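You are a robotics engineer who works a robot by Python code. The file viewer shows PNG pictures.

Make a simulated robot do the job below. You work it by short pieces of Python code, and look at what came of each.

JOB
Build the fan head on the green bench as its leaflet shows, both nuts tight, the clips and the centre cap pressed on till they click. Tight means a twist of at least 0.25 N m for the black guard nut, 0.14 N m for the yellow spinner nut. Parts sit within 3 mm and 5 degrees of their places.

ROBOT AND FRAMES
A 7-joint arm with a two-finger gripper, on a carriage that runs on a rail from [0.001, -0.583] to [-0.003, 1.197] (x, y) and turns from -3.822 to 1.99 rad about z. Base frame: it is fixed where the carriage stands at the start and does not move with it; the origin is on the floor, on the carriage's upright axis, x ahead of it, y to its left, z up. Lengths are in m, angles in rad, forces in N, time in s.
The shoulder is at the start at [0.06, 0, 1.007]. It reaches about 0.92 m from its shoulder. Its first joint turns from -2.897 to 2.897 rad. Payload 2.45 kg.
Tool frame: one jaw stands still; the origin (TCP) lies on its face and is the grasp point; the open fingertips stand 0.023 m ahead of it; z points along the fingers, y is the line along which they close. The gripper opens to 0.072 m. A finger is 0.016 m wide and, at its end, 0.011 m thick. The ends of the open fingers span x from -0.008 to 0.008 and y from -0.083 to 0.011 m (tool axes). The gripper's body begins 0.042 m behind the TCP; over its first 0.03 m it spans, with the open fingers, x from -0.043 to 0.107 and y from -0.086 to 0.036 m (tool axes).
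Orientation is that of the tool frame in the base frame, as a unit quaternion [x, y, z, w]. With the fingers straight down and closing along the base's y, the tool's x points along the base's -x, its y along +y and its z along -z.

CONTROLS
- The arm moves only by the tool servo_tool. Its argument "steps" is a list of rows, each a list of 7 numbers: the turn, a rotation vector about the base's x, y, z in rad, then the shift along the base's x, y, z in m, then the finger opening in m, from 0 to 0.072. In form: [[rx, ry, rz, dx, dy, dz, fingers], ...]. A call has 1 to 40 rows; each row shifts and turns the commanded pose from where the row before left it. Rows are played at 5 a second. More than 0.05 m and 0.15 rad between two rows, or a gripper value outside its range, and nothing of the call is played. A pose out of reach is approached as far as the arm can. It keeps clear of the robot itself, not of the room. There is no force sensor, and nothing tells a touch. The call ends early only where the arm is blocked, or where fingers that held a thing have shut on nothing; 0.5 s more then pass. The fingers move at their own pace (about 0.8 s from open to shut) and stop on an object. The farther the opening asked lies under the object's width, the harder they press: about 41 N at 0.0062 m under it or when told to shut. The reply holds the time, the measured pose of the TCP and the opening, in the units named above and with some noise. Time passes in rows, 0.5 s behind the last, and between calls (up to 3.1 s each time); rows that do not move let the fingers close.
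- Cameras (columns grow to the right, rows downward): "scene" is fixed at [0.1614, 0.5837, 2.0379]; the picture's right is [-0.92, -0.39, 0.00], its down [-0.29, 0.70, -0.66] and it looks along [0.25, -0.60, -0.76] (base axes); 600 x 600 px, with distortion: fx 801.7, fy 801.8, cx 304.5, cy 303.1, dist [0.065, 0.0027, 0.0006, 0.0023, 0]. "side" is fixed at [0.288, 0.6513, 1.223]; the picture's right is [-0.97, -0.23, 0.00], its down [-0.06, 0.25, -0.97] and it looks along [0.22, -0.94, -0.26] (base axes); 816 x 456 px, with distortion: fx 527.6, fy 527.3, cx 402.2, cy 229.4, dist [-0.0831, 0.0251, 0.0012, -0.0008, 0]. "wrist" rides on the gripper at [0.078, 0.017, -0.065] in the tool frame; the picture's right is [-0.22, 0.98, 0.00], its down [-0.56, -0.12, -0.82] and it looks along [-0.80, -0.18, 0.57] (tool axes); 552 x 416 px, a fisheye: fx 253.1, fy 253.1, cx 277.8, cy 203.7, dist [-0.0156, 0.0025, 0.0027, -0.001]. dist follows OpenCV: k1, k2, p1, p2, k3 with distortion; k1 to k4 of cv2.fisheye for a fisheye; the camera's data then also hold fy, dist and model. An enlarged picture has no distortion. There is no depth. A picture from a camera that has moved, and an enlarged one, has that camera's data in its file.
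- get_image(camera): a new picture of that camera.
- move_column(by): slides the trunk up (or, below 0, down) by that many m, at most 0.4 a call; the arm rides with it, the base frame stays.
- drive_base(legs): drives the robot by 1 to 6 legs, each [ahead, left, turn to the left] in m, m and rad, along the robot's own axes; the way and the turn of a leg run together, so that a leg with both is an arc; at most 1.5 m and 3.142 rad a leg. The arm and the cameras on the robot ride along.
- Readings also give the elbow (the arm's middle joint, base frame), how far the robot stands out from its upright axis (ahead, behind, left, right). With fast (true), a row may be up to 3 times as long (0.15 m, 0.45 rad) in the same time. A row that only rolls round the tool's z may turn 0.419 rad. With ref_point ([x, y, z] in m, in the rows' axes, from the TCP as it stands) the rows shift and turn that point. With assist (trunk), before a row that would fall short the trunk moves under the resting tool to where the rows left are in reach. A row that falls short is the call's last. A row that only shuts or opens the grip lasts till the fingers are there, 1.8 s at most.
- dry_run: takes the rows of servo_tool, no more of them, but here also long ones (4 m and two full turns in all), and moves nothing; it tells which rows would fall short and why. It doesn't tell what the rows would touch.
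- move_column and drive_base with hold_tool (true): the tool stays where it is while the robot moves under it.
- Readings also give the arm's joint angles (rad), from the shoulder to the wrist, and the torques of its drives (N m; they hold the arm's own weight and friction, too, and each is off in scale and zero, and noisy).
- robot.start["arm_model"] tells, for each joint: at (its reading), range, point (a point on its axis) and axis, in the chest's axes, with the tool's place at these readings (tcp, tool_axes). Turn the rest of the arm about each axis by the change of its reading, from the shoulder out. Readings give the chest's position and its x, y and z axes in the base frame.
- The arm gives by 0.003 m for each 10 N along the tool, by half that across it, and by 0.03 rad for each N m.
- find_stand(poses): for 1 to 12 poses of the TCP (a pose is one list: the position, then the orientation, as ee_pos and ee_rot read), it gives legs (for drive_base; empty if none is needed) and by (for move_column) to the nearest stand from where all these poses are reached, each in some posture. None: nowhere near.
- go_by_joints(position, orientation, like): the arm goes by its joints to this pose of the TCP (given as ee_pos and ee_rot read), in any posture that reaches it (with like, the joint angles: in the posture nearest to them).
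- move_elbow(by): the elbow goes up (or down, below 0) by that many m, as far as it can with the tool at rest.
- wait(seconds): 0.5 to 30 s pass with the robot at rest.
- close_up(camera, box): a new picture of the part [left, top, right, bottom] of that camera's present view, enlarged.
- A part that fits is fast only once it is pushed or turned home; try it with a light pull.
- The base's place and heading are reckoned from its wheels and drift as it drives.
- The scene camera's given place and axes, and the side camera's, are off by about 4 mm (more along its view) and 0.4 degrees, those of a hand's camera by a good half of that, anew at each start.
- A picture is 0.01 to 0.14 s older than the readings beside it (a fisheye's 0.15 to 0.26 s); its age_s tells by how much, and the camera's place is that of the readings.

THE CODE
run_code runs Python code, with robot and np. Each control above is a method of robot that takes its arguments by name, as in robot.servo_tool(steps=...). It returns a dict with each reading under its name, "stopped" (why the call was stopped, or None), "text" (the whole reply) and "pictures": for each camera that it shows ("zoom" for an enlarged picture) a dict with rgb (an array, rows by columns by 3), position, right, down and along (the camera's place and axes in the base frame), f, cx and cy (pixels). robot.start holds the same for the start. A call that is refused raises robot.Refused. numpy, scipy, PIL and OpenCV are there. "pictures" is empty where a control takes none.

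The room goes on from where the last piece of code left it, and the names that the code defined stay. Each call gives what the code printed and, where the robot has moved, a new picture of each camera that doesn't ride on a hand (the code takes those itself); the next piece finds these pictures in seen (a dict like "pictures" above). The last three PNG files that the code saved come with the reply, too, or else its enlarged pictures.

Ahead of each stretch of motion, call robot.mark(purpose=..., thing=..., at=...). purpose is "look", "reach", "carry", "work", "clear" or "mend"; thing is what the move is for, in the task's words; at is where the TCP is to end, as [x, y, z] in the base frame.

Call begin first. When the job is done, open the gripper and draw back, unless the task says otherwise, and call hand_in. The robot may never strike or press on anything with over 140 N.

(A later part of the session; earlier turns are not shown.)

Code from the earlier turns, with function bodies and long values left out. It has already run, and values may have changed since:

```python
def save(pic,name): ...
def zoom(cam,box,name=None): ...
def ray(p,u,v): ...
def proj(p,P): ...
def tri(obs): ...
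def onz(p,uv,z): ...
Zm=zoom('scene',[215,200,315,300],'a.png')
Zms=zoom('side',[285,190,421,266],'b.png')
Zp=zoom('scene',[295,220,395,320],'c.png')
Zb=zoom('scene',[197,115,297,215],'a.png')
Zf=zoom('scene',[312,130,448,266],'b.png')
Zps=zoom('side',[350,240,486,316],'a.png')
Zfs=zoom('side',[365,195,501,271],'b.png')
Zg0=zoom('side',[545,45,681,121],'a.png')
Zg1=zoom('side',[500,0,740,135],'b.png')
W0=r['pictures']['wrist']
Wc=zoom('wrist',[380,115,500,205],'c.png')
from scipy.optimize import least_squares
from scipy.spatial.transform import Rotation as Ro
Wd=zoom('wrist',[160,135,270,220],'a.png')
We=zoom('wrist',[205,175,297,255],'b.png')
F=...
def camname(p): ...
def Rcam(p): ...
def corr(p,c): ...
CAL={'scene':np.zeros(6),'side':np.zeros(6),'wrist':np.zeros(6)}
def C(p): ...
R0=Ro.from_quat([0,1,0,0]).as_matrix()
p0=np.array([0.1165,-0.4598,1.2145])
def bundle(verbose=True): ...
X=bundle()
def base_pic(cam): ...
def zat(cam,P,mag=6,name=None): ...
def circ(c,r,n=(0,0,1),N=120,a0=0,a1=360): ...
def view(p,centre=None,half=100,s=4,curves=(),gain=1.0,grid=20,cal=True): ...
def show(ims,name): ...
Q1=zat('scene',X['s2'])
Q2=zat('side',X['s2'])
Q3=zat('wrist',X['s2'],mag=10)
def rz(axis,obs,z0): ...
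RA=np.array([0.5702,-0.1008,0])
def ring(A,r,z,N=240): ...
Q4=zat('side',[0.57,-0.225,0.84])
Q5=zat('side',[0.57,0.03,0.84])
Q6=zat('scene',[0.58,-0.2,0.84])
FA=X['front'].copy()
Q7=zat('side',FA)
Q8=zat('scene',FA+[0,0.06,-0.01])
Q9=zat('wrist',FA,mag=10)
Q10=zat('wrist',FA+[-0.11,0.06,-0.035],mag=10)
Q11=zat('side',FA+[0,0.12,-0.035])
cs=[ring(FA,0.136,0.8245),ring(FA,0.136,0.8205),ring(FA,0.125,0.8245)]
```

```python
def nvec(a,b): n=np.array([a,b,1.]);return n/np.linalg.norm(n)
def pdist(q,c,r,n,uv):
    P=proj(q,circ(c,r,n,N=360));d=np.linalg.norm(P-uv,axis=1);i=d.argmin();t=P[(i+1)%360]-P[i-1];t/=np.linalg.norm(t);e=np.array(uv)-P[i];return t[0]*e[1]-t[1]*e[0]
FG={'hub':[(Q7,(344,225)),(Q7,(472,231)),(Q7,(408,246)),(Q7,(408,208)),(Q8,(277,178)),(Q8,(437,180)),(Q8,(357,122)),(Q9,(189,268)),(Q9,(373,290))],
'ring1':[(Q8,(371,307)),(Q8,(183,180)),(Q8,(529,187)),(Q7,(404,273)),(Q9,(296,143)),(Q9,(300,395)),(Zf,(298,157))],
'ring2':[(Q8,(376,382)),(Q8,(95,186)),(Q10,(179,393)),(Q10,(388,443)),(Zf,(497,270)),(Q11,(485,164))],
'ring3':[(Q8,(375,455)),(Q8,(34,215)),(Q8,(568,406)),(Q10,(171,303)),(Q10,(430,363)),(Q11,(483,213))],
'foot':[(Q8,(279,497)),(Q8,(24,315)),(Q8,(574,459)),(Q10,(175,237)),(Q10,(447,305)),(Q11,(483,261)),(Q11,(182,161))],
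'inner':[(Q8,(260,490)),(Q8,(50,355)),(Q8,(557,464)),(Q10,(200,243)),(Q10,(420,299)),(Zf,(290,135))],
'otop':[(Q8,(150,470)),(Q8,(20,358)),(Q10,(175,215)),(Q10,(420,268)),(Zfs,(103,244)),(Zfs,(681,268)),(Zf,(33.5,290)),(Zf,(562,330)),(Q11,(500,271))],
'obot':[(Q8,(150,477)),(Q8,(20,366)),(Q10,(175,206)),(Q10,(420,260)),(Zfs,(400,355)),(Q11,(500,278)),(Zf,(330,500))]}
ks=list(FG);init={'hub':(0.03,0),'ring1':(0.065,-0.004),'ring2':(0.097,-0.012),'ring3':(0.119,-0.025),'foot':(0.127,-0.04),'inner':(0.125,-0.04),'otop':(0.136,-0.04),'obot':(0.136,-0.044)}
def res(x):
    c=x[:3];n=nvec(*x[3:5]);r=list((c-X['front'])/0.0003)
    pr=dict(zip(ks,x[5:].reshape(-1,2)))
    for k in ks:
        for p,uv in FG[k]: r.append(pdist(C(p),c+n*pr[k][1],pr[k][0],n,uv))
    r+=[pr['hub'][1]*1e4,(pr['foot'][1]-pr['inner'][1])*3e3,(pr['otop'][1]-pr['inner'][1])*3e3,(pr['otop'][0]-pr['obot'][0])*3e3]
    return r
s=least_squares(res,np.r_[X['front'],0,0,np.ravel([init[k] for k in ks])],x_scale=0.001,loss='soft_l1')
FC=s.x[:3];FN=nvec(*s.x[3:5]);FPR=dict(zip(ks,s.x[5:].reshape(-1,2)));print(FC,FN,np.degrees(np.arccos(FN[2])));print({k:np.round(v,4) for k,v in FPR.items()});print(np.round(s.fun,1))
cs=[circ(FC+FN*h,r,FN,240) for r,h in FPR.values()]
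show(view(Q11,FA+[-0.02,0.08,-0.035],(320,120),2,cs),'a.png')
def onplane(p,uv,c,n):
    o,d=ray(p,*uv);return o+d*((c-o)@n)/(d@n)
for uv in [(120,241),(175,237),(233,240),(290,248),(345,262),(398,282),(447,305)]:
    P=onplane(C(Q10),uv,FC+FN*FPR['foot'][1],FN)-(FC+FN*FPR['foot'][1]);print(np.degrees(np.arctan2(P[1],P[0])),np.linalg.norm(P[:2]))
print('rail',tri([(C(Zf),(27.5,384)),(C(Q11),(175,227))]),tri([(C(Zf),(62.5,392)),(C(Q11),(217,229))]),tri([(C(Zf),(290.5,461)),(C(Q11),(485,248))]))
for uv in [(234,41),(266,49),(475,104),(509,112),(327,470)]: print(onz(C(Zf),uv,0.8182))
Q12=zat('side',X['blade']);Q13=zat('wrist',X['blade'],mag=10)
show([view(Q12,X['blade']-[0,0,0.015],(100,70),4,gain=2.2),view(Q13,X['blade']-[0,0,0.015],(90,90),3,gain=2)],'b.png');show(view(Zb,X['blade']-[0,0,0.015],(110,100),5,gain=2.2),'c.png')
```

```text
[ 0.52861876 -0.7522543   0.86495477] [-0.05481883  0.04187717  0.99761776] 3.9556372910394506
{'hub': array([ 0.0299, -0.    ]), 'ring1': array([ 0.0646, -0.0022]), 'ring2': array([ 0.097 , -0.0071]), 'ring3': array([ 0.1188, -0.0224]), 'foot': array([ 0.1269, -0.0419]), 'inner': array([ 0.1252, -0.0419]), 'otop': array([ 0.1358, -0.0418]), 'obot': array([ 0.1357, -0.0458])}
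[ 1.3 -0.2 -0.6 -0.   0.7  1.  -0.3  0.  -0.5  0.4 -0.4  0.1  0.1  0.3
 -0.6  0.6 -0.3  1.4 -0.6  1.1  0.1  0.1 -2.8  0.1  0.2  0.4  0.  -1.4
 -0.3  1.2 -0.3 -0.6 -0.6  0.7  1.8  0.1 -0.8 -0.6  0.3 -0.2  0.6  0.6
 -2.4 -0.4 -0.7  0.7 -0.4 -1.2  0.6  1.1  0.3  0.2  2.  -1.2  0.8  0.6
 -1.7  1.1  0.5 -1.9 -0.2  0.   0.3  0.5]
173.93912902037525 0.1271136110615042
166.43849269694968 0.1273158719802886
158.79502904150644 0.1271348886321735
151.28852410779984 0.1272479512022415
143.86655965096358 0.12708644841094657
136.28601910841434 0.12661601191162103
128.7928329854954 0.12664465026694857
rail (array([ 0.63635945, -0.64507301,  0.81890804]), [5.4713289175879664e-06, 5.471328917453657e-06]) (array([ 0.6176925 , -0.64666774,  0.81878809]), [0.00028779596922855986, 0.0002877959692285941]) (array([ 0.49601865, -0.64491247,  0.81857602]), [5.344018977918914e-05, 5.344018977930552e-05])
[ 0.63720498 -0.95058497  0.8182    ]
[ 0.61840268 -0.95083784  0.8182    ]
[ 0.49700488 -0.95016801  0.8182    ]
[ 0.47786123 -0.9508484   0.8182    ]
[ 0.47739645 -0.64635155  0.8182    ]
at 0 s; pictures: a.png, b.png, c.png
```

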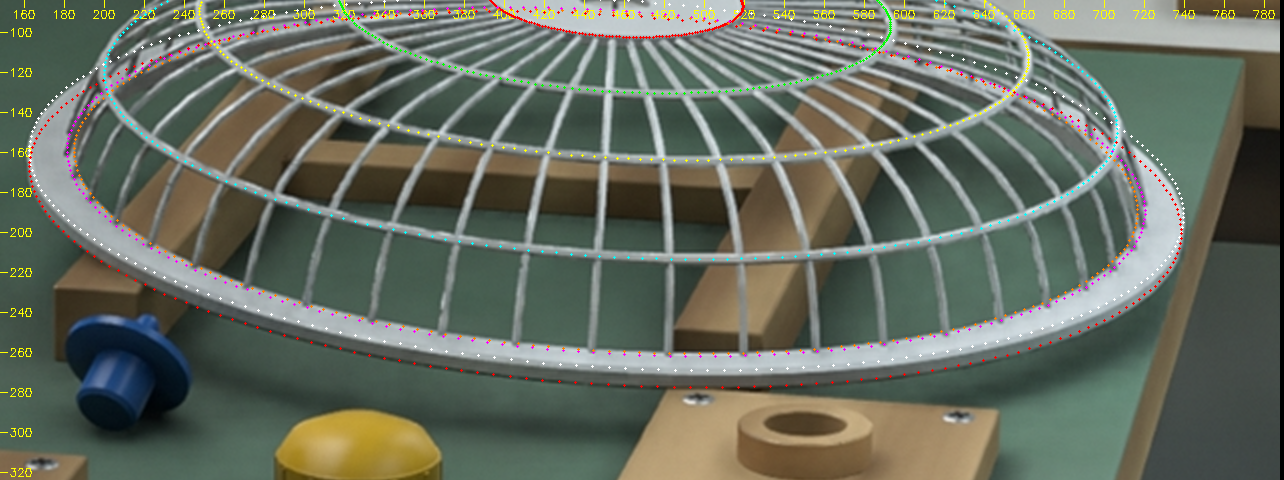

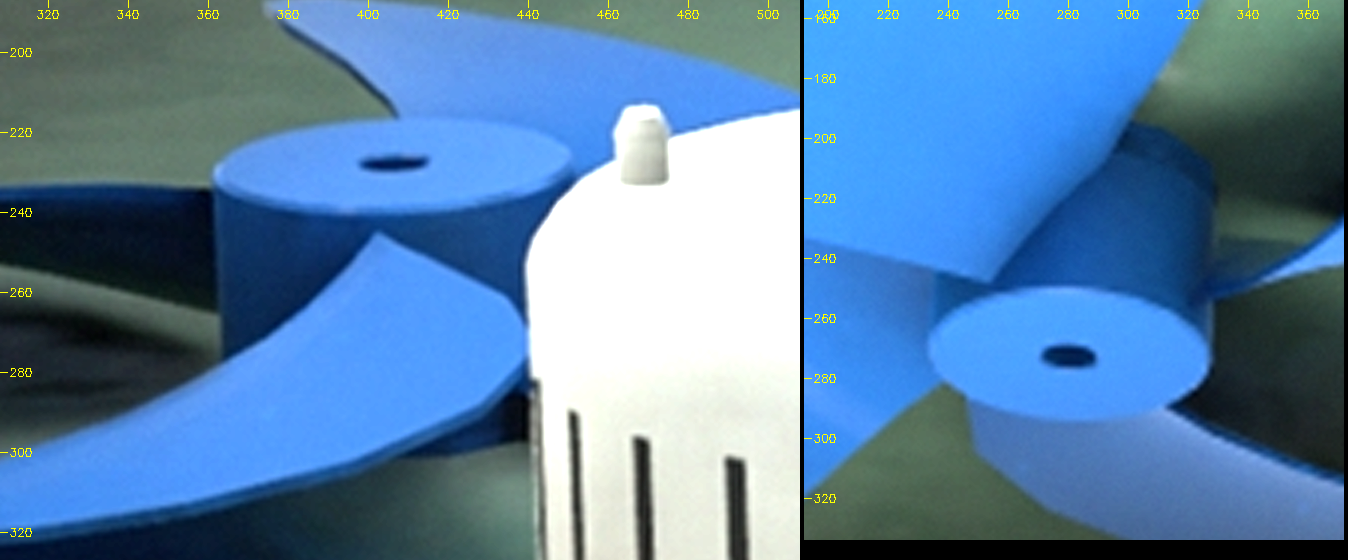

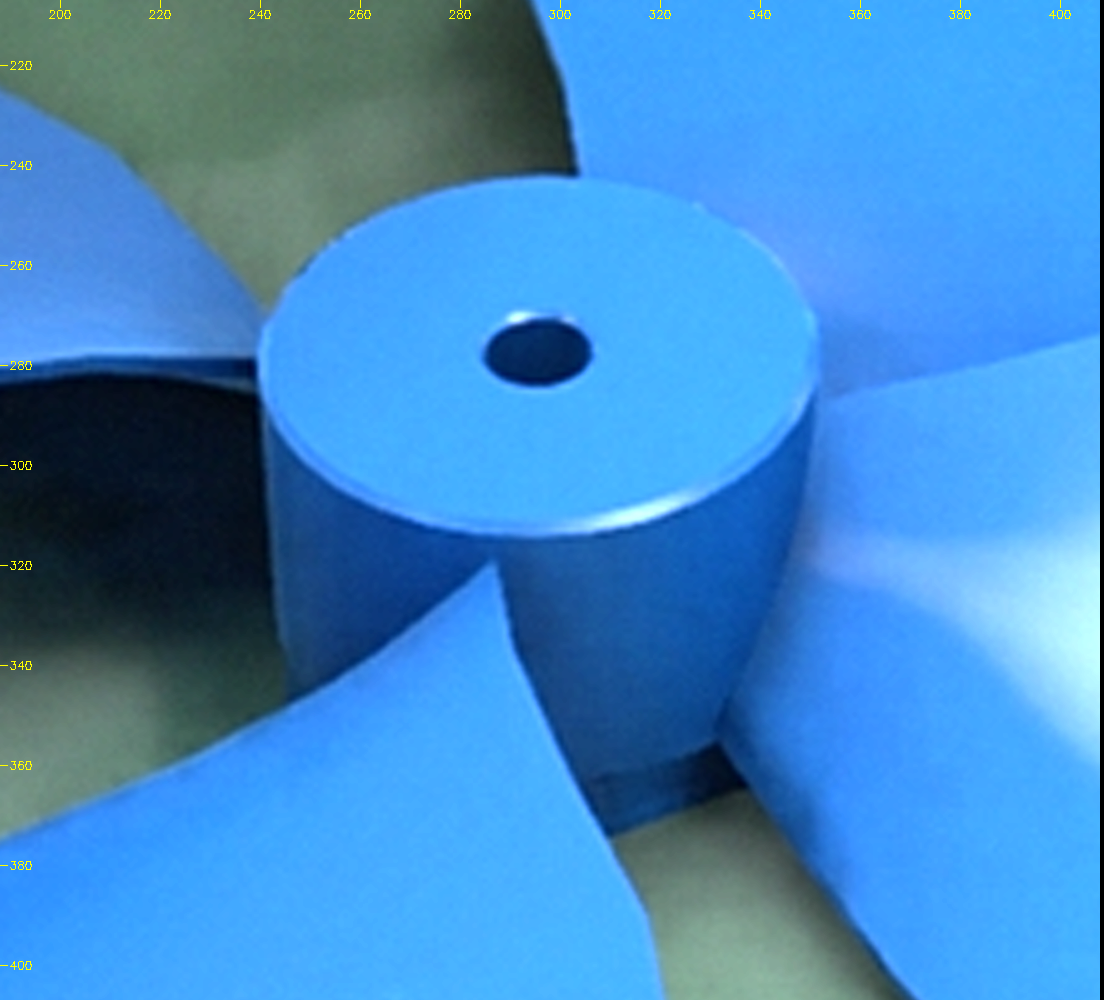

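```python
M=X['shaft'].copy()
Q14=zat('side',M-[0,0,0.04]);Q15=zat('wrist',M-[0,0,0.04],mag=9)
cs=[ring(M,0.014,0.9102,60),ring(M,0.014,0.929,60),ring(M,0.00375,0.9804,20),ring(M,0.00375,0.968,20),np.array([[M[0],M[1]+t,0.938] for t in np.linspace(-.012,.012,13)])]
show([view(Q14,M-[0,0,0.04],(110,120),3.5,cs),view(Q15,M-[0,0,0.04],(110,150),2.8,cs)],'a.png')
show([view(Zps,(265,200),(90,60),4,gain=1.8),view(Zps,(300,110),(105,70),3,gain=1.8)],'b.png')
Q16=zat('side',X['clipB'])
show([view(Q16,X['clipB']-[0,0,0.012],(50,55),6,gain=2),view(Zps,(592,198),(85,55),4.5,gain=1.8)],'c.png')
```

```text
at 0 s; pictures: a.png, b.png, c.png
```

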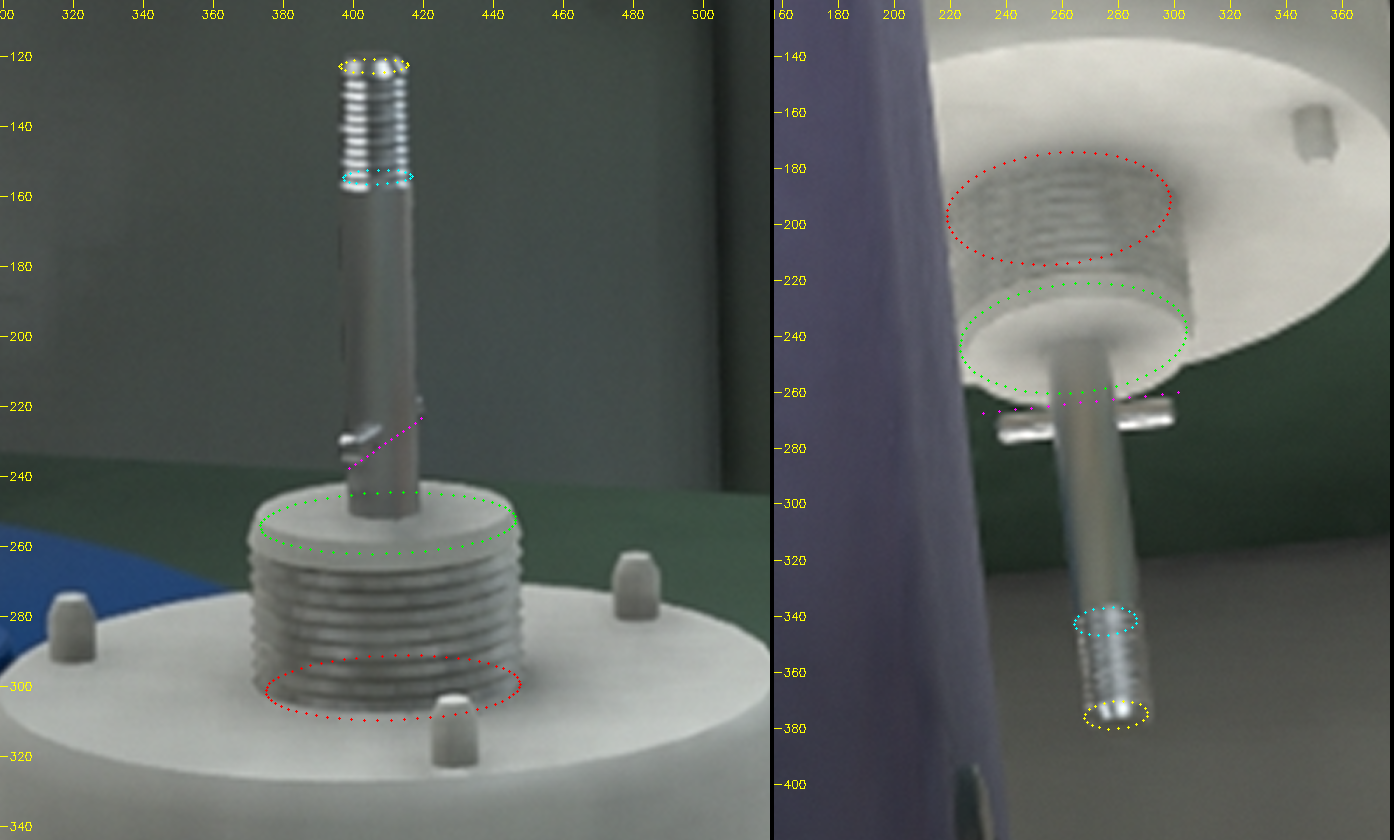

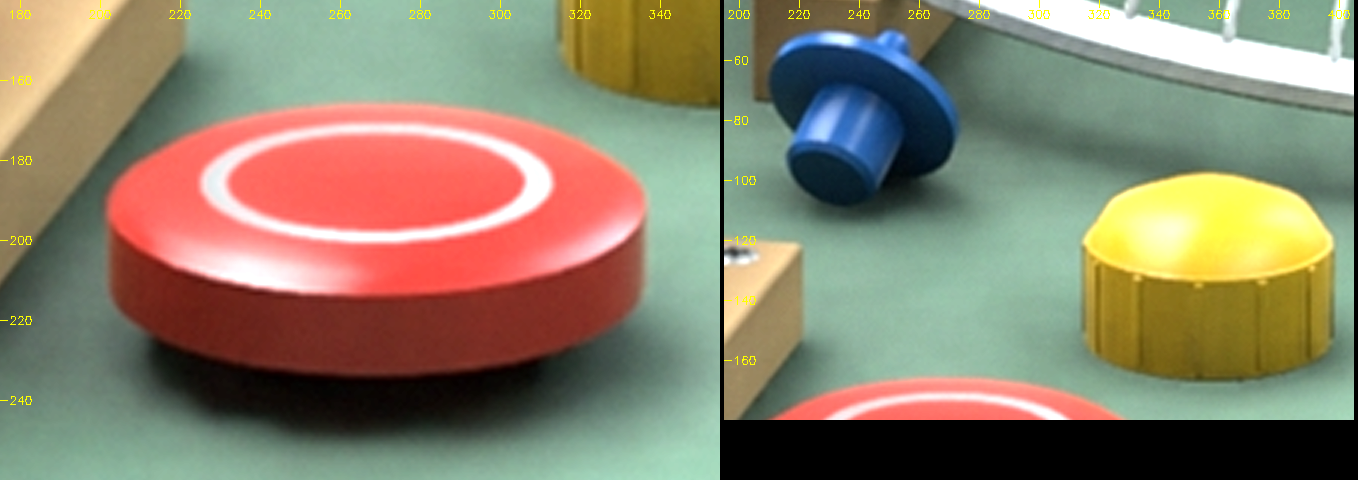

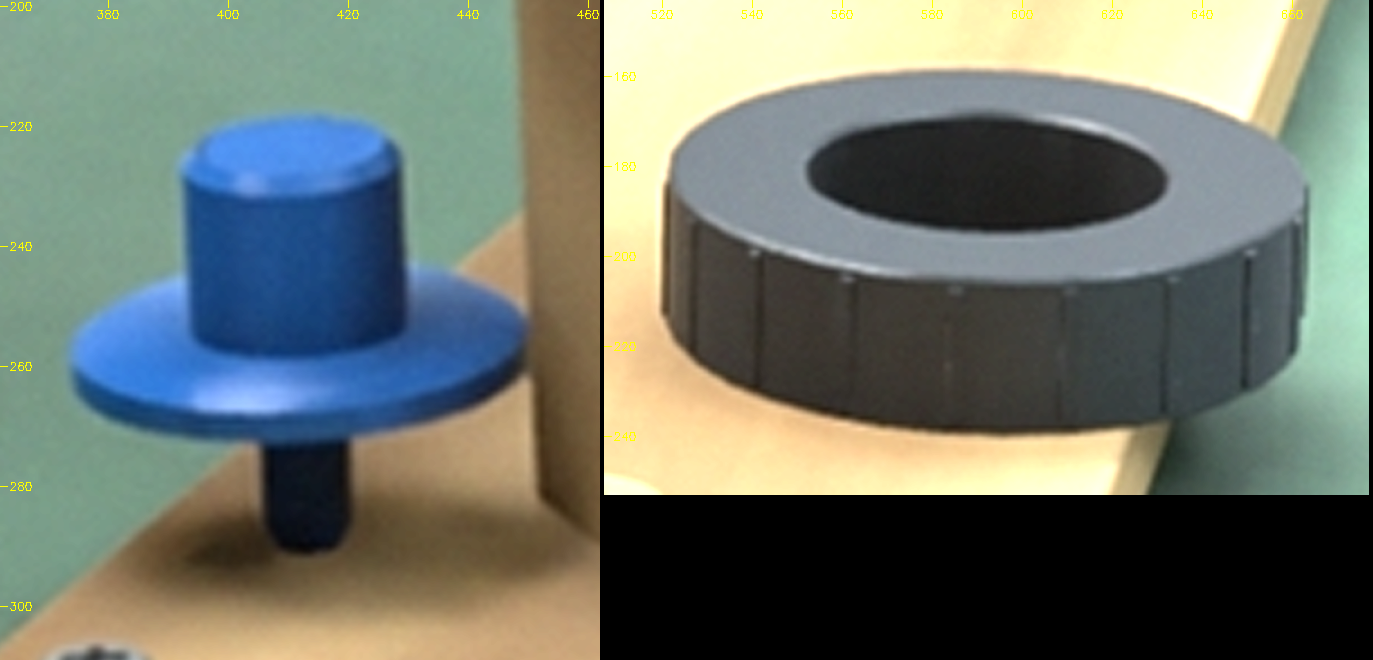

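```python
def rev(c,n,prof,N=60): return [circ(np.array(c)+np.array(n)*h,r,n,N) for r,h in prof]
UP=np.array([0,0,1.])
CLIP=[(0.0055,0),(0.0066,-0.001),(0.0066,-0.0112),(0.014,-0.0125),(0.014,-0.0145),(0.0028,-0.025),(0.002,-0.0265)]
kt=tri([(C(Zps),(231,97)),(C(Zp),(151,108.5))]);pt=tri([(C(Zp),(183,48)),(C(We),(354,132.5))])
print(kt,pt,np.linalg.norm(kt[0]-pt[0]));CC=kt[0];CN=(kt[0]-pt[0]);CN/=np.linalg.norm(CN);print(CN,np.degrees(np.arcsin(CN[2])),np.degrees(np.arctan2(CN[1],CN[0])))
show([view(Q16,X['clipB']-[0,0,0.012],(50,55),5,rev(X['clipB'],UP,CLIP),gain=2),view(Zps,CC-CN*0.012,(45,45),5,rev(CC,CN,CLIP),gain=2),view(Zp,CC-CN*0.012,(45,50),5,rev(CC,CN,CLIP),gain=2)],'a.png')
SP=tri([(C(Zps),(356.5,121)),(C(Zp),(273.7,221))]);print('spinner',SP);SP=SP[0];print(np.linalg.norm(SP[:2]-M[:2]))
SPIN=[(0.017,0),(0.017,-0.014),(0.012,0.005),(0.002,0.008)]
CAP=[(0.0163,0),(0.025,-0.003),(0.025,-0.0108)]
show([view(Zps,SP,(60,50),4,rev(SP,UP,SPIN)),view(Zp,SP,(60,70),3,rev(SP,UP,SPIN)),view(Zps,X['cap'],(80,60),3.5,rev(X['cap'],UP,CAP))],'b.png')
NUT=[(0.0153,0),(0.0275,-0.0003),(0.0275,-0.0138)]
MOT=[(0.015,0.9115),(0.015,0.927),(0.0138,0.930),(0.004,0.9795),(0.004,0.967),(0.044,0.9115)]
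show([view(Zps,X['nut'],(85,70),3,rev(X['nut'],UP,NUT)),view(Zp,X['nut'],(95,95),2.3,rev(X['nut'],UP,NUT)),view(Q14,M-[0,0,0.04],(70,120),3,rev([M[0],M[1],0],UP,MOT))],'c.png')
print('pin',tri([(C(Zm),(278,164)),(C(Q14),(398.5,232.5)),(C(Q15),(299.5,267))]),tri([(C(Zm),(304,127)),(C(Q15),(237.5,273.5))]))
```

```text
(array([ 0.61157132, -0.59628791,  0.80745159]), [0.00011761156273189649, 0.00011761156273197926]) (array([ 0.60794411, -0.61798024,  0.82040897]), [0.00015691092932797006, 0.00015691092932787332]) 0.025526603839909803
[ 0.14209521  0.84979308 -0.50760286] -30.50428928674005 80.50730500687763
spinner (array([ 0.54690389, -0.55295879,  0.81519928]), [1.079198101087443e-06, 1.0791981012344583e-06])
0.16222975194602735
pin (array([ 0.68071067, -0.450006  ,  0.94026396]), [0.000503000281162652, 0.0004700953980771482, 0.00029706190240370677]) (array([ 0.68049916, -0.47085518,  0.94016869]), [0.0004634137799878409, 0.00046341377998775616])
at 0 s; pictures: a.png, b.png, c.png
```

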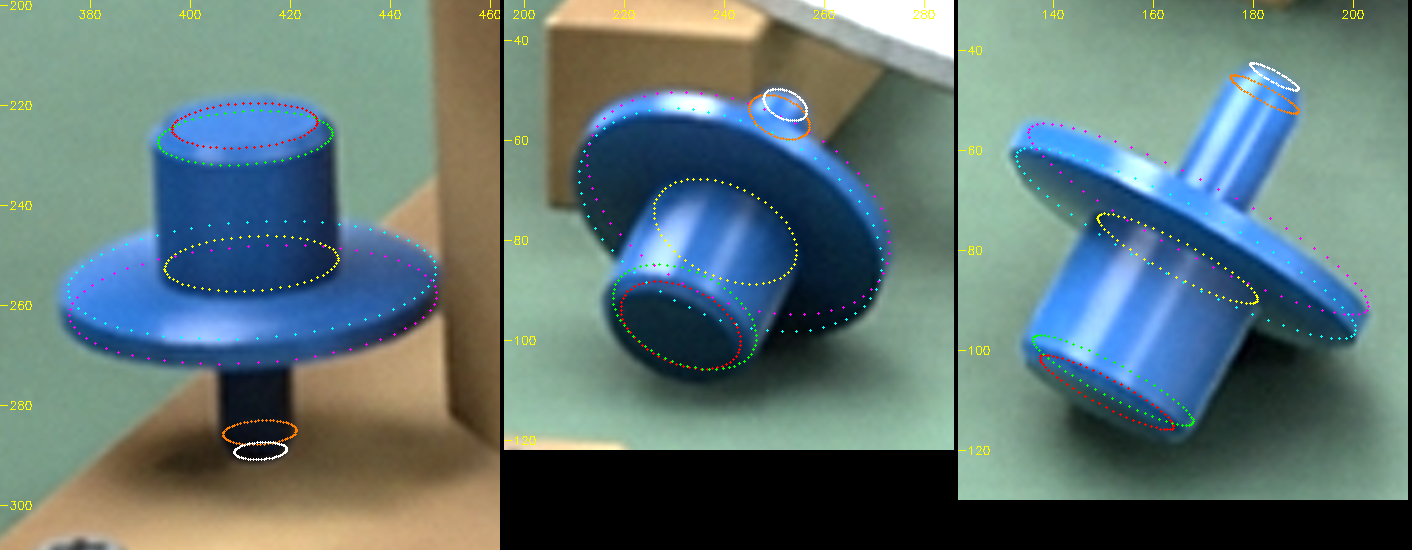

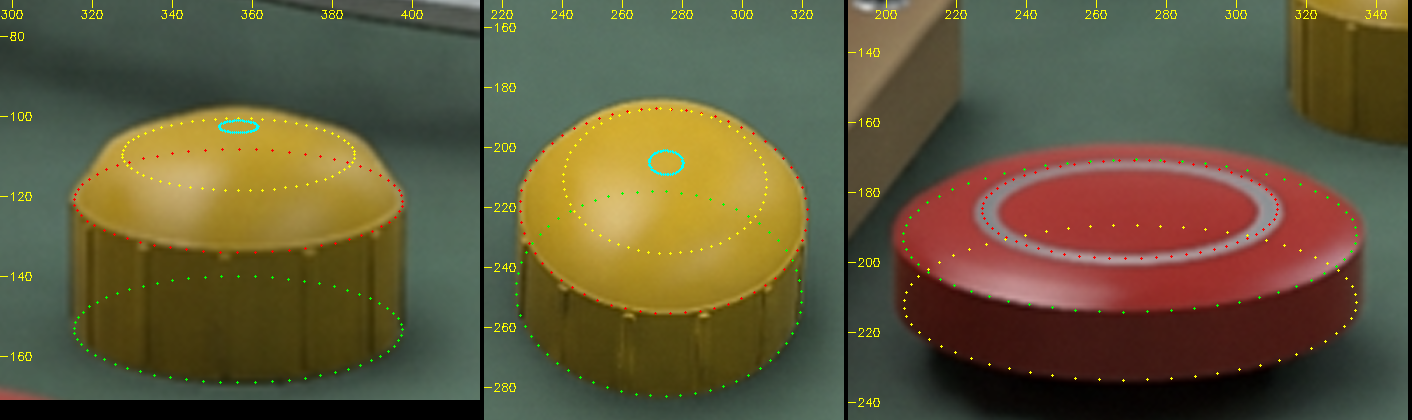

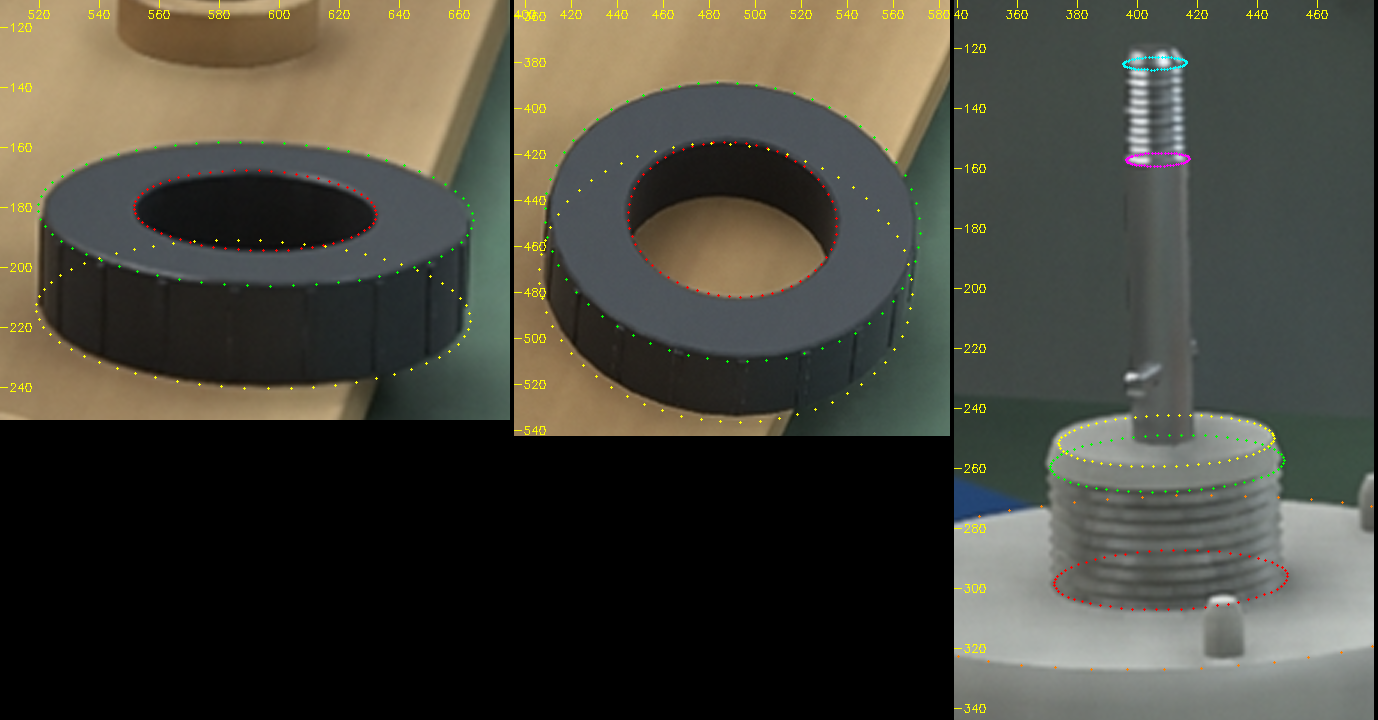

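```python
print(tri([(C(Zm),(130,389)),(C(Zms),(215,388))]),tri([(C(Zm),(330,449)),(C(Zms),(405,400))]),tri([(C(Zm),(490,286)),(C(Zms),(524,335))]))
for uv in [(105,337),(157,320),(183,372),(130,389),(308,412),(385,390),(404,429),(330,449),(461,235),(490,286),(438,303)]:
    P=onz(C(Zm),uv,0.8655);d=P-M;print(uv,np.round(P,4),round(np.hypot(*d[:2]),4),round(np.degrees(np.arctan2(d[1],d[0])),1))
print('holder',tri([(C(Zp),(538.5,228)),(C(Zps),(580,105)),(C(Wd),(509,178))]))
def tool_pt(p,uv,y):
    P=onplane(C(p),uv,p0+np.array([0,y,0]),np.array([0,1.,0]));return np.round(R0.T@(P-p0),4)
for nm,uv,y in [('body L',(367,140),0.025),('body R',(510,140),0.025),('body bot',(440,174),0.02),('body top',(440,68),0.02),('box L',(292,150),-0.02),('box bot',(330,157),0.0),('box top',(330,45),0),('ring L',(329,25),0),('ring R',(553,25),0),('ring bot',(440,42),0.039),('cam a',(690,82),0.017),('cam b',(722,122),0.017),('cam c',(722,28),0.017),('cam d',(684,53),0.017),('fing L',(383,365),0.005),('fing R',(435,365),0.005),('fing L2',(397,185),0.005),('fing R2',(457,185),0.005),('fing L3',(388,300),0.005),('fing R3',(439,320),0.005),('fing R4',(447,280),0.005)]:
    print(nm,tool_pt(Zg0,uv,y))
for nm,uv,y in [('wr L',(337,115),0),('wr R',(464,115),0),('wr 2',(333,10),0)]: print(nm,tool_pt(Zg1,uv,y))
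Q17=zoom('scene',[500,110,600,210]);show(view(Q17,(480,300),(120,300),1.5,gain=1.5),'a.png')
Q18=zoom('wrist',[235,110,345,220]);Q19=zoom('wrist',[80,140,200,280])
def box(x0,x1,y0,y1,z0,z1,n=12):
    P=[]
    for t in np.linspace(0,1,n):
        for a in (0,1):
            for b in (0,1):
                P+=[[x0+t*(x1-x0),(y0,y1)[a],(z0,z1)[b]],[(x0,x1)[a],y0+t*(y1-y0),(z0,z1)[b]],[(x0,x1)[a],(y0,y1)[b],z0+t*(z1-z0)]]
    return np.array(P)
cs=[box(-.008,.008,0,.011,0,.023)@R0.T+p0,box(-.008,.008,-.083,-.072,0,.023)@R0.T+p0,box(-.022,.022,-.086,.036,-.078,-.042,30)@R0.T+p0]
show([view(Q18,None,276,1.3,cs,gain=1.5),view(Q19,None,276,1.3,cs,gain=1.5)],'b.png');show(view(W0,None,(276,208),2,cs),'c.png')
```

```text
(array([ 0.71797966, -0.40392693,  0.86286102]), [0.0008789837210820794, 0.0008789837210823963]) (array([ 0.64372247, -0.40511779,  0.86305155]), [0.0004290387329310613, 0.00042903873293097104]) (array([ 0.62482904, -0.4976865 ,  0.86248805]), [5.320755892674164e-06, 5.3207558928857504e-06])
(105, 337) [ 0.7345 -0.4206  0.8655] 0.0674 36.7
(157, 320) [ 0.7218 -0.4349  0.8655] 0.0488 32.2
(183, 372) [ 0.7029 -0.4161  0.8655] 0.0501 63.5
(130, 389) [ 0.7158 -0.4018  0.8655] 0.0688 59.1
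(308, 412) [ 0.6561 -0.4157  0.8655] 0.0513 118.3
(385, 390) [ 0.6366 -0.4353  0.8655] 0.0509 149.7
(404, 429) [ 0.6233 -0.4212  0.8655] 0.0696 145.2
(330, 449) [ 0.6423 -0.4031  0.8655] 0.0693 123.5
(461, 235) [ 0.6428 -0.514   0.8655] 0.0651 -125.4
(490, 286) [ 0.6236 -0.4949  0.8655] 0.0662 -149.1
(438, 303) [ 0.6368 -0.4803  0.8655] 0.0478 -156.1
holder (array([ 0.45831107, -0.58304193,  0.81902291]), [3.12749370167986e-05, 0.00010687906216186133, 0.00013230625145736914])
body L [-0.0229  0.025  -0.0522]
body R [ 0.0217  0.025  -0.0517]
body bot [ 0.0019  0.02   -0.0413]
body top [-0.0015  0.02   -0.075 ]
box L [-0.0412 -0.02   -0.051 ]
box bot [-0.0309  0.     -0.0478]
box top [-0.0343  0.     -0.0842]
ring L [-0.0352  0.     -0.0907]
ring R [ 0.0357  0.     -0.0893]
ring bot [-0.0053  0.039  -0.0818]
cam a [ 0.0763  0.017  -0.0695]
cam b [ 0.0875  0.017  -0.0569]
cam c [ 0.0839  0.017  -0.0861]
cam d [ 0.0734  0.017  -0.0785]
fing L [-0.0079  0.005   0.0213]
fing R [0.0089 0.005  0.0213]
fing L2 [-0.0091  0.005  -0.0383]
fing R2 [ 0.01    0.005  -0.0381]
fing L3 [-0.0084  0.005  -0.0004]
fing R3 [0.0087 0.005  0.0063]
fing R4 [ 0.01   0.005 -0.007]
wr L [-0.0356  0.     -0.1214]
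wr R [ 0.0359  0.     -0.1195]
wr 2 [-0.0432  0.     -0.1802]
at 0 s; pictures: a.png, b.png, c.png
```

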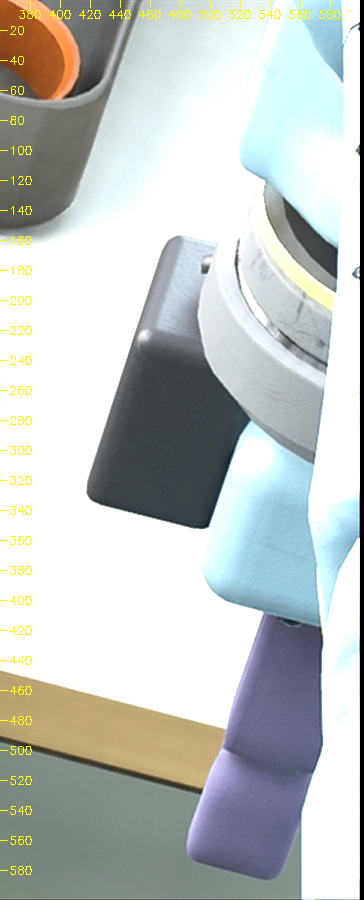

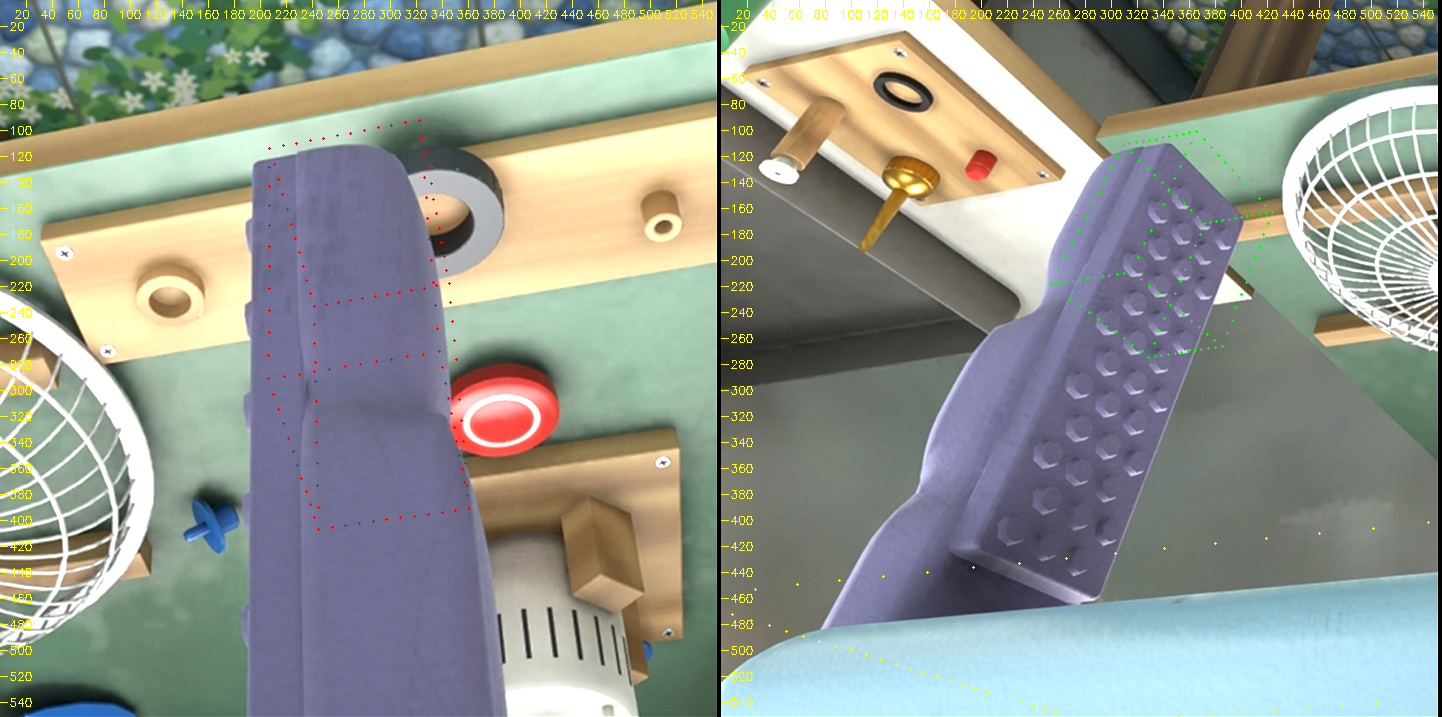

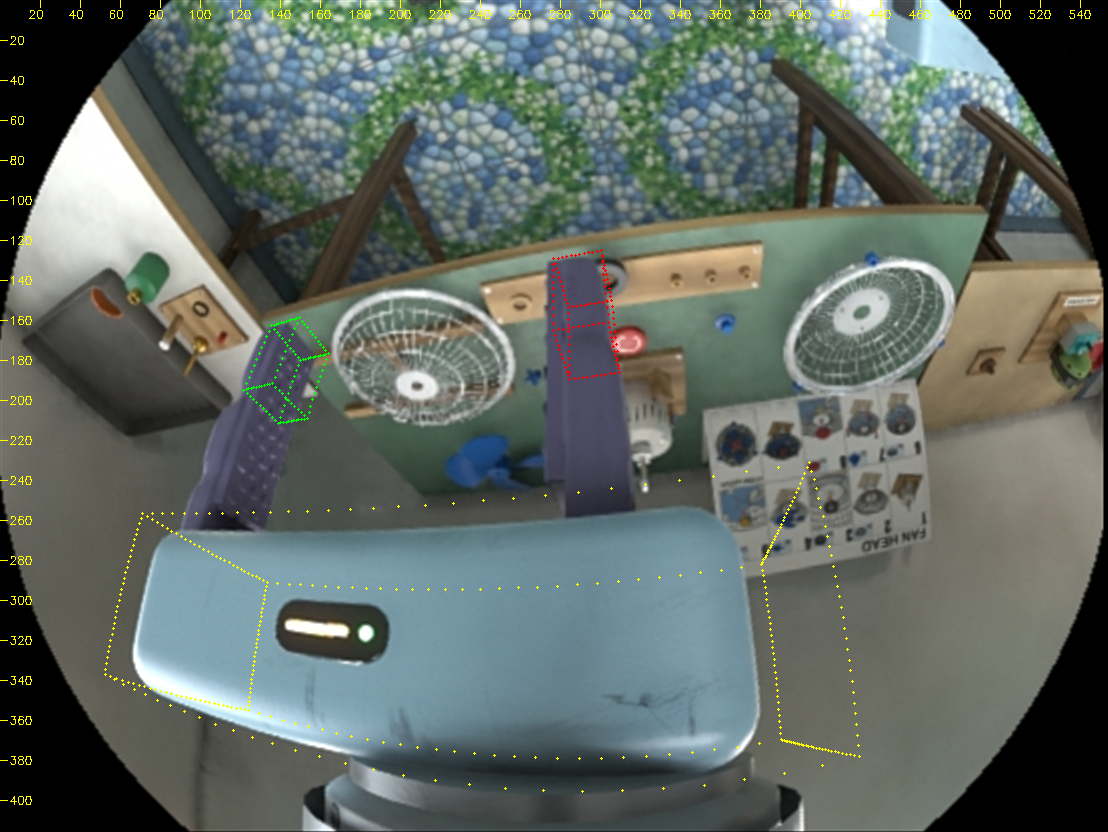

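```python
RM=R0.T@Rcam(W0); TM=np.array([0.07807,0.01743,-0.0652])
def toolpose(w):
    R=Rcam(w)@RM.T; return np.array(w['position'])-R@TM,R
p0=toolpose(W0)[0]
KNOWN=[(Zg0,(409,371),p0+R0@np.array([0,0.007,0.0226]),0.0007),(Q18,(194,124),p0+R0@np.array([.008,0,.0226]),0.0004),(Q19,(347,109),p0+R0@np.array([.008,-.072,.0226]),0.0005),(Q19,(401,170),p0+R0@np.array([-.008,-.072,.0226]),0.0005)]
F['holder']=[(Zp,(538.5,228)),(Zps,(580,105)),(Wd,(509,178))]
F['spin']=[(Zps,(356.5,121)),(Zp,(273.7,221))]
F['clipC']=[(Zps,(230,98)),(Zp,(150,109.5))];F['clipCp']=[(Zp,(183,48)),(We,(354,132.5))]
Xo=X;X=bundle(False);print({k:np.round(v,4).tolist() for k,v in X.items()});print({n:(np.round(np.degrees(c[:3]),2),np.round(c[3:]*1000,1)) for n,c in CAL.items()})
AM=robot.start['arm_model'];AT=np.array(AM['at']);RNG=np.array(AM['range']);PT=np.array(AM['point']);AX=np.array(AM['axis']);AX/=np.linalg.norm(AX,axis=1)[:,None]
def fk(q):
    R=np.eye(3);t=np.zeros(3);pts=[];axs=[]
    for i in range(7):
        pts.append(R@PT[i]+t);axs.append(R@AX[i])
        Ri=Ro.from_rotvec(AX[i]*(q[i]-AT[i])).as_matrix();t=t+R@(PT[i]-Ri@PT[i]);R=R@Ri
    return R@np.array(AM['tcp'])+t,R@R0,np.array(pts),np.array(axs)
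def jac(q):
    p,R,pts,axs=fk(q);return np.vstack([np.cross(axs,p-pts).T,axs.T])
def Rz(d): return Ro.from_euler('z',d,degrees=True).as_matrix()
def Rv(ax,d): ax=np.array(ax,float);return Ro.from_rotvec(ax/np.linalg.norm(ax)*np.radians(d)).as_matrix()
def ik(p,R,q,chest,head=0,it=80):
    p=Rz(-head)@(np.array(p)-chest);R=Rz(-head)@R;q=np.array(q,float)
    for _ in range(it):
        a,B,pts,axs=fk(q);e=np.r_[p-a,0.3*Ro.from_matrix(R@B.T).as_rotvec()]
        if np.linalg.norm(e)<1e-5:break
        J=np.vstack([np.cross(axs,a-pts).T,0.3*axs.T]);dq=J.T@np.linalg.solve(J@J.T+1e-4*np.eye(6),e)
        q=np.clip(q+dq*min(1,0.2/abs(dq).max()),RNG[:,0],RNG[:,1])
    return q,np.linalg.norm(e)
def TR_(psi,tilt=0):
    # psi: azimuth of the fixed jaw's side; tilt>0: the hand leans towards its camera side
    return Rz(psi-90)@R0@Rv([0,1,0],-tilt)
def surf(x0,x1,y0,y1,z0,z1,d=0.004):
    g=np.stack(np.meshgrid(*[np.linspace(a,b,max(2,int(abs(b-a)/d)+2)) for a,b in((x0,x1),(y0,y1),(z0,z1))],indexing='ij'),-1)
    m=np.ones(g.shape[:3],bool);m[1:-1,1:-1,1:-1]=False;return g[m]
def gripper(w):
    return {'fix':np.vstack([surf(-.008,.008,0,.011,0,.023,.002),surf(-.0095,.0095,0,.014,-.042,0)]),'mov':np.vstack([surf(-.008,.008,-w-.011,-w,0,.023,.002),surf(-.0095,.0095,-w-.014,-w,-.042,0)]),
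    'body':surf(-.0225,.0225,-.086,.03,-.078,-.042),'box':surf(-.043,-.02,-.025,.025,-.086,-.046),'cam':np.vstack([surf(.07,.107,0,.036,-.095,-.052),surf(.036,.075,0,.025,-.095,-.07)]),
    'wrist':np.vstack([circ([0,0,z],.037 if z>-.14 else .046,N=40) for z in np.arange(-.22,-.077,.005)])}
def sbox(P,lo,hi):
    lo=np.array(lo);hi=np.array(hi);q=np.abs(P-(lo+hi)/2)-(hi-lo)/2;return np.linalg.norm(np.maximum(q,0),axis=1)+np.minimum(q.max(1),0)
def scyl(P,c,r,z0,z1):
    q=np.stack([np.linalg.norm(P[:,:2]-np.array(c)[:2],axis=1)-r,np.abs(P[:,2]-(z0+z1)/2)-(z1-z0)/2],1);return np.linalg.norm(np.maximum(q,0),axis=1)+np.minimum(q.max(1),0)
def srev(P,c,n,prof):
    d=P-c;h=d@n;r=np.linalg.norm(d-np.outer(h,n),axis=1);Q=np.stack([r,h],1);prof=np.array(prof);best=np.full(len(P),9.)
    for a,b in zip(prof[:-1],prof[1:]):
        t=np.clip((Q-a)@(b-a)/((b-a)@(b-a)),0,1);best=np.minimum(best,np.linalg.norm(Q-a-np.outer(t,b-a),axis=1))
    return best
FPROF=[(0,0),(.03,0),(.0646,-.001),(.0975,-.006),(.110,-.013),(.12,-.022),(.128,-.0419),(.1357,-.0419),(.1357,-.0458),(.125,-.0458)]
RPROF=[(0,0),(.05,0),(.08,.001),(.1065,.008),(.125,.0235),(.131,.0435),(.1403,.0435),(.1403,.051),(.137,.051),(.137,.046),(.1255,.046)]
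ENV={'table':lambda P:sbox(P,[.396,-.975,.77],[1,.081,.8012]),'board':lambda P:sbox(P,[.422,-.628,.8],[.494,-.274,.8113]),'mbase':lambda P:sbox(P,[.601,-.541,.8],[.761,-.381,.8154]),
'motor':lambda P:np.minimum(scyl(P,M,.047,.8,.9115),scyl(P,M,.04,.8,.9182)),'shaft':lambda P:np.minimum(scyl(P,M,.015,.8,.942),scyl(P,M,.004,.8,.9804)),
'blocks':lambda P:np.minimum(sbox((P-M*[1,1,0])@Rz(45),[-.066,-.013,.8],[.066,.013,.863]),sbox((P-M*[1,1,0])@Rz(135),[-.066,-.013,.8],[.066,.013,.863])),
'leaflet':lambda P:sbox((P-[.765,0,.8])@Rv([0,1,0],30),[0,-.345,0],[.01,.07,.31]),'front':lambda P:srev(P,FC,FN,FPROF),
'rails':lambda P:np.minimum(sbox(P,[.617,-.951,.8],[.637,-.645,.8188]),sbox(P,[.477,-.951,.8],[.497,-.645,.8188])),
'rear':lambda P:srev(P,np.array([RA[0],RA[1],.8012]),UP,RPROF),
'cap':lambda P:scyl(P,Xo['cap'],.0255,.8,.819),'spin':lambda P:scyl(P,SP,.017,.8,.824),'nut':lambda P:scyl(P,Xo['nut'],.027,.8,.825),'clipA':lambda P:scyl(P,Xo['clipA'],.014,.8,.828)}
def clear(p,R,w,skip=(),top=4):
    o=[]
    for g,G in gripper(w).items():
        P=G@R.T+p
        for e,f in ENV.items():
            if e not in skip:o.append((round(float(f(P).min()*1000),1),g,e))
    return sorted(o)[:top]
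def tcp(P,R,pt): return np.array(P)-R@np.array(pt)
for psi in (-110,-90,-70,-55,-30,0,60,75,90,100,180,200,215):
  for tilt in (-10,0,10):
    R=TR_(psi,tilt);p=tcp(Xo['clipB']-[0,0,.005],R,[0,-.0075,.019]);wc=p-R[:,2]*.1816
    print(psi,tilt,round(np.linalg.norm(wc-[.06,-.5,1.007]),3),clear(p,R,.025,top=3))
```

```text
{'A': [0.4852, -0.2809, 0.8121], 'B': [0.4295, -0.281, 0.8121], 'C': [0.4862, -0.6165, 0.8121], 'D': [0.4303, -0.6163, 0.8121], 'E': [0.6086, -0.5302, 0.8161], 'F': [0.6083, -0.3868, 0.8162], 'G': [0.7519, -0.3864, 0.8161], 'shaft': [0.6799, -0.4587, 0.9806], 't1': [0.4577, -0.385, 0.8253], 't2': [0.4575, -0.3411, 0.8254], 't3': [0.4574, -0.2972, 0.8254], 'cap': [0.5603, -0.4557, 0.8197], 'h1': [0.6053, -0.0901, 0.8049], 'h2': [0.5602, -0.1351, 0.8049], 'h3': [0.5436, -0.0735, 0.8049], 's1': [0.673, -0.2027, 0.8523], 's2': [0.4287, -0.1386, 0.8524], 's3': [0.6069, 0.0411, 0.8524], 'blade': [0.8579, -0.7382, 0.8339], 'front': [0.528, -0.7484, 0.8657], 'p1': [0.7171, -0.4589, 0.9185], 'p2': [0.6615, -0.4907, 0.9184], 'p3': [0.6611, -0.4263, 0.9184], 'nut': [0.4376, -0.47, 0.8259], 'clipA': [0.5472, -0.3201, 0.8283], 'clipB': [0.7472, -0.4104, 0.843], 'holder': [0.4581, -0.5802, 0.8199], 'spin': [0.5465, -0.5502, 0.816], 'clipC': [0.6113, -0.593, 0.8078], 'clipCp': [0.6073, -0.6147, 0.8211]}
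{'scene': (array([ 0.2 ,  0.16, -0.28]), array([4.6, 3.4, 1.4])), 'side': (array([-0.07,  0.14,  0.08]), array([0.9, 0.6, 1.4])), 'wrist': (array([-0.01, -0.05,  0.17]), array([ 0.4,  1.8, -0.2]))}
-110 -10 0.66 [(-13.1, 'body', 'motor'), (-11.0, 'box', 'motor'), (-3.7, 'fix', 'blocks')]
-110 0 0.691 [(-9.0, 'box', 'motor'), (-7.5, 'body', 'motor'), (-1.2, 'fix', 'blocks')]
-110 10 0.722 [(-3.9, 'box', 'motor'), (-0.7, 'fix', 'blocks'), (0.1, 'body', 'motor')]
-90 -10 0.659 [(-19.4, 'box', 'motor'), (-11.1, 'body', 'motor'), (-0.9, 'fix', 'blocks')]
-90 0 0.693 [(-10.7, 'box', 'motor'), (-0.6, 'body', 'motor'), (2.3, 'fix', 'blocks')]
-90 10 0.728 [(-3.2, 'box', 'motor'), (3.3, 'fix', 'blocks'), (10.1, 'body', 'motor')]
-70 -10 0.662 [(-17.5, 'box', 'motor'), (-2.2, 'body', 'motor'), (1.7, 'fix', 'blocks')]
-70 0 0.696 [(-9.0, 'box', 'motor'), (5.5, 'fix', 'blocks'), (10.6, 'body', 'motor')]
-70 10 0.73 [(2.0, 'box', 'motor'), (6.4, 'fix', 'blocks'), (15.6, 'mov', 'blocks')]
-55 -10 0.667 [(-17.5, 'box', 'motor'), (0.2, 'body', 'motor'), (5.2, 'mov', 'blocks')]
-55 0 0.698 [(-6.9, 'box', 'motor'), (8.4, 'fix', 'blocks'), (9.6, 'mov', 'blocks')]
-55 10 0.729 [(3.1, 'cam', 'leaflet'), (5.0, 'box', 'motor'), (9.1, 'fix', 'blocks')]
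-30 -10 0.68 [(-17.5, 'box', 'motor'), (-6.0, 'body', 'motor'), (-3.3, 'mov', 'blocks')]
-30 0 0.7 [(-9.0, 'box', 'motor'), (-4.7, 'cam', 'leaflet'), (-0.5, 'mov', 'blocks')]
-30 10 0.722 [(-4.9, 'cam', 'leaflet'), (0.3, 'mov', 'blocks'), (0.7, 'box', 'motor')]
0 -10 0.698 [(-24.5, 'body', 'motor'), (-11.6, 'mov', 'blocks'), (-5.7, 'body', 'shaft')]
0 0 0.702 [(-14.3, 'body', 'motor'), (-9.9, 'mov', 'blocks'), (3.4, 'box', 'motor')]
0 10 0.707 [(-10.3, 'mov', 'blocks'), (-10.0, 'body', 'motor'), (6.0, 'box', 'motor')]
60 -10 0.727 [(-16.7, 'body', 'motor'), (-3.0, 'mov', 'blocks'), (5.5, 'mov', 'motor')]
60 0 0.699 [(-19.7, 'body', 'motor'), (-3.4, 'mov', 'blocks'), (-2.9, 'body', 'shaft')]
60 10 0.672 [(-24.6, 'body', 'motor'), (-13.9, 'body', 'shaft'), (-6.0, 'mov', 'blocks')]
75 -10 0.729 [(-5.6, 'body', 'motor'), (2.1, 'mov', 'blocks'), (9.8, 'mov', 'motor')]
75 0 0.697 [(-13.0, 'body', 'motor'), (1.3, 'mov', 'blocks'), (7.3, 'mov', 'motor')]
75 10 0.665 [(-20.4, 'body', 'motor'), (-2.0, 'mov', 'blocks'), (-1.0, 'body', 'shaft')]
90 -10 0.73 [(7.1, 'mov', 'blocks'), (9.1, 'body', 'motor'), (12.7, 'cam', 'motor')]
90 0 0.695 [(-1.8, 'body', 'motor'), (6.4, 'mov', 'blocks'), (8.8, 'cam', 'motor')]
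90 10 0.661 [(-12.7, 'body', 'motor'), (3.2, 'mov', 'blocks'), (3.6, 'mov', 'motor')]
100 -10 0.729 [(5.1, 'cam', 'motor'), (10.2, 'mov', 'blocks'), (13.2, 'fix', 'blocks')]
100 0 0.694 [(-3.0, 'cam', 'motor'), (5.5, 'body', 'motor'), (9.6, 'mov', 'blocks')]
100 10 0.659 [(-6.6, 'body', 'motor'), (-3.3, 'cam', 'motor'), (7.1, 'mov', 'blocks')]
180 -10 0.692 [(-3.5, 'fix', 'blocks'), (0.5, 'body', 'motor'), (1.4, 'cam', 'motor')]
180 0 0.687 [(-7.5, 'cam', 'motor'), (-7.4, 'body', 'motor'), (-6.0, 'fix', 'blocks')]
180 10 0.683 [(-13.4, 'body', 'motor'), (-6.1, 'cam', 'motor'), (-5.6, 'fix', 'blocks')]
200 -10 0.68 [(-4.5, 'fix', 'blocks'), (-3.1, 'body', 'motor'), (8.7, 'cam', 'motor')]
200 0 0.687 [(-4.4, 'body', 'motor'), (-4.3, 'fix', 'blocks'), (12.6, 'cam', 'motor')]
200 10 0.696 [(-4.4, 'body', 'motor'), (-4.1, 'fix', 'blocks'), (8.9, 'box', 'motor')]
215 -10 0.672 [(-4.4, 'fix', 'blocks'), (-1.4, 'body', 'motor'), (12.7, 'box', 'motor')]
215 0 0.688 [(-4.8, 'fix', 'blocks'), (-1.4, 'body', 'motor'), (7.7, 'box', 'motor')]
215 10 0.705 [(-4.8, 'fix', 'blocks'), (-1.4, 'body', 'motor'), (4.3, 'box', 'motor')]
at 0 s; pictures: none, as the robot has not moved
```

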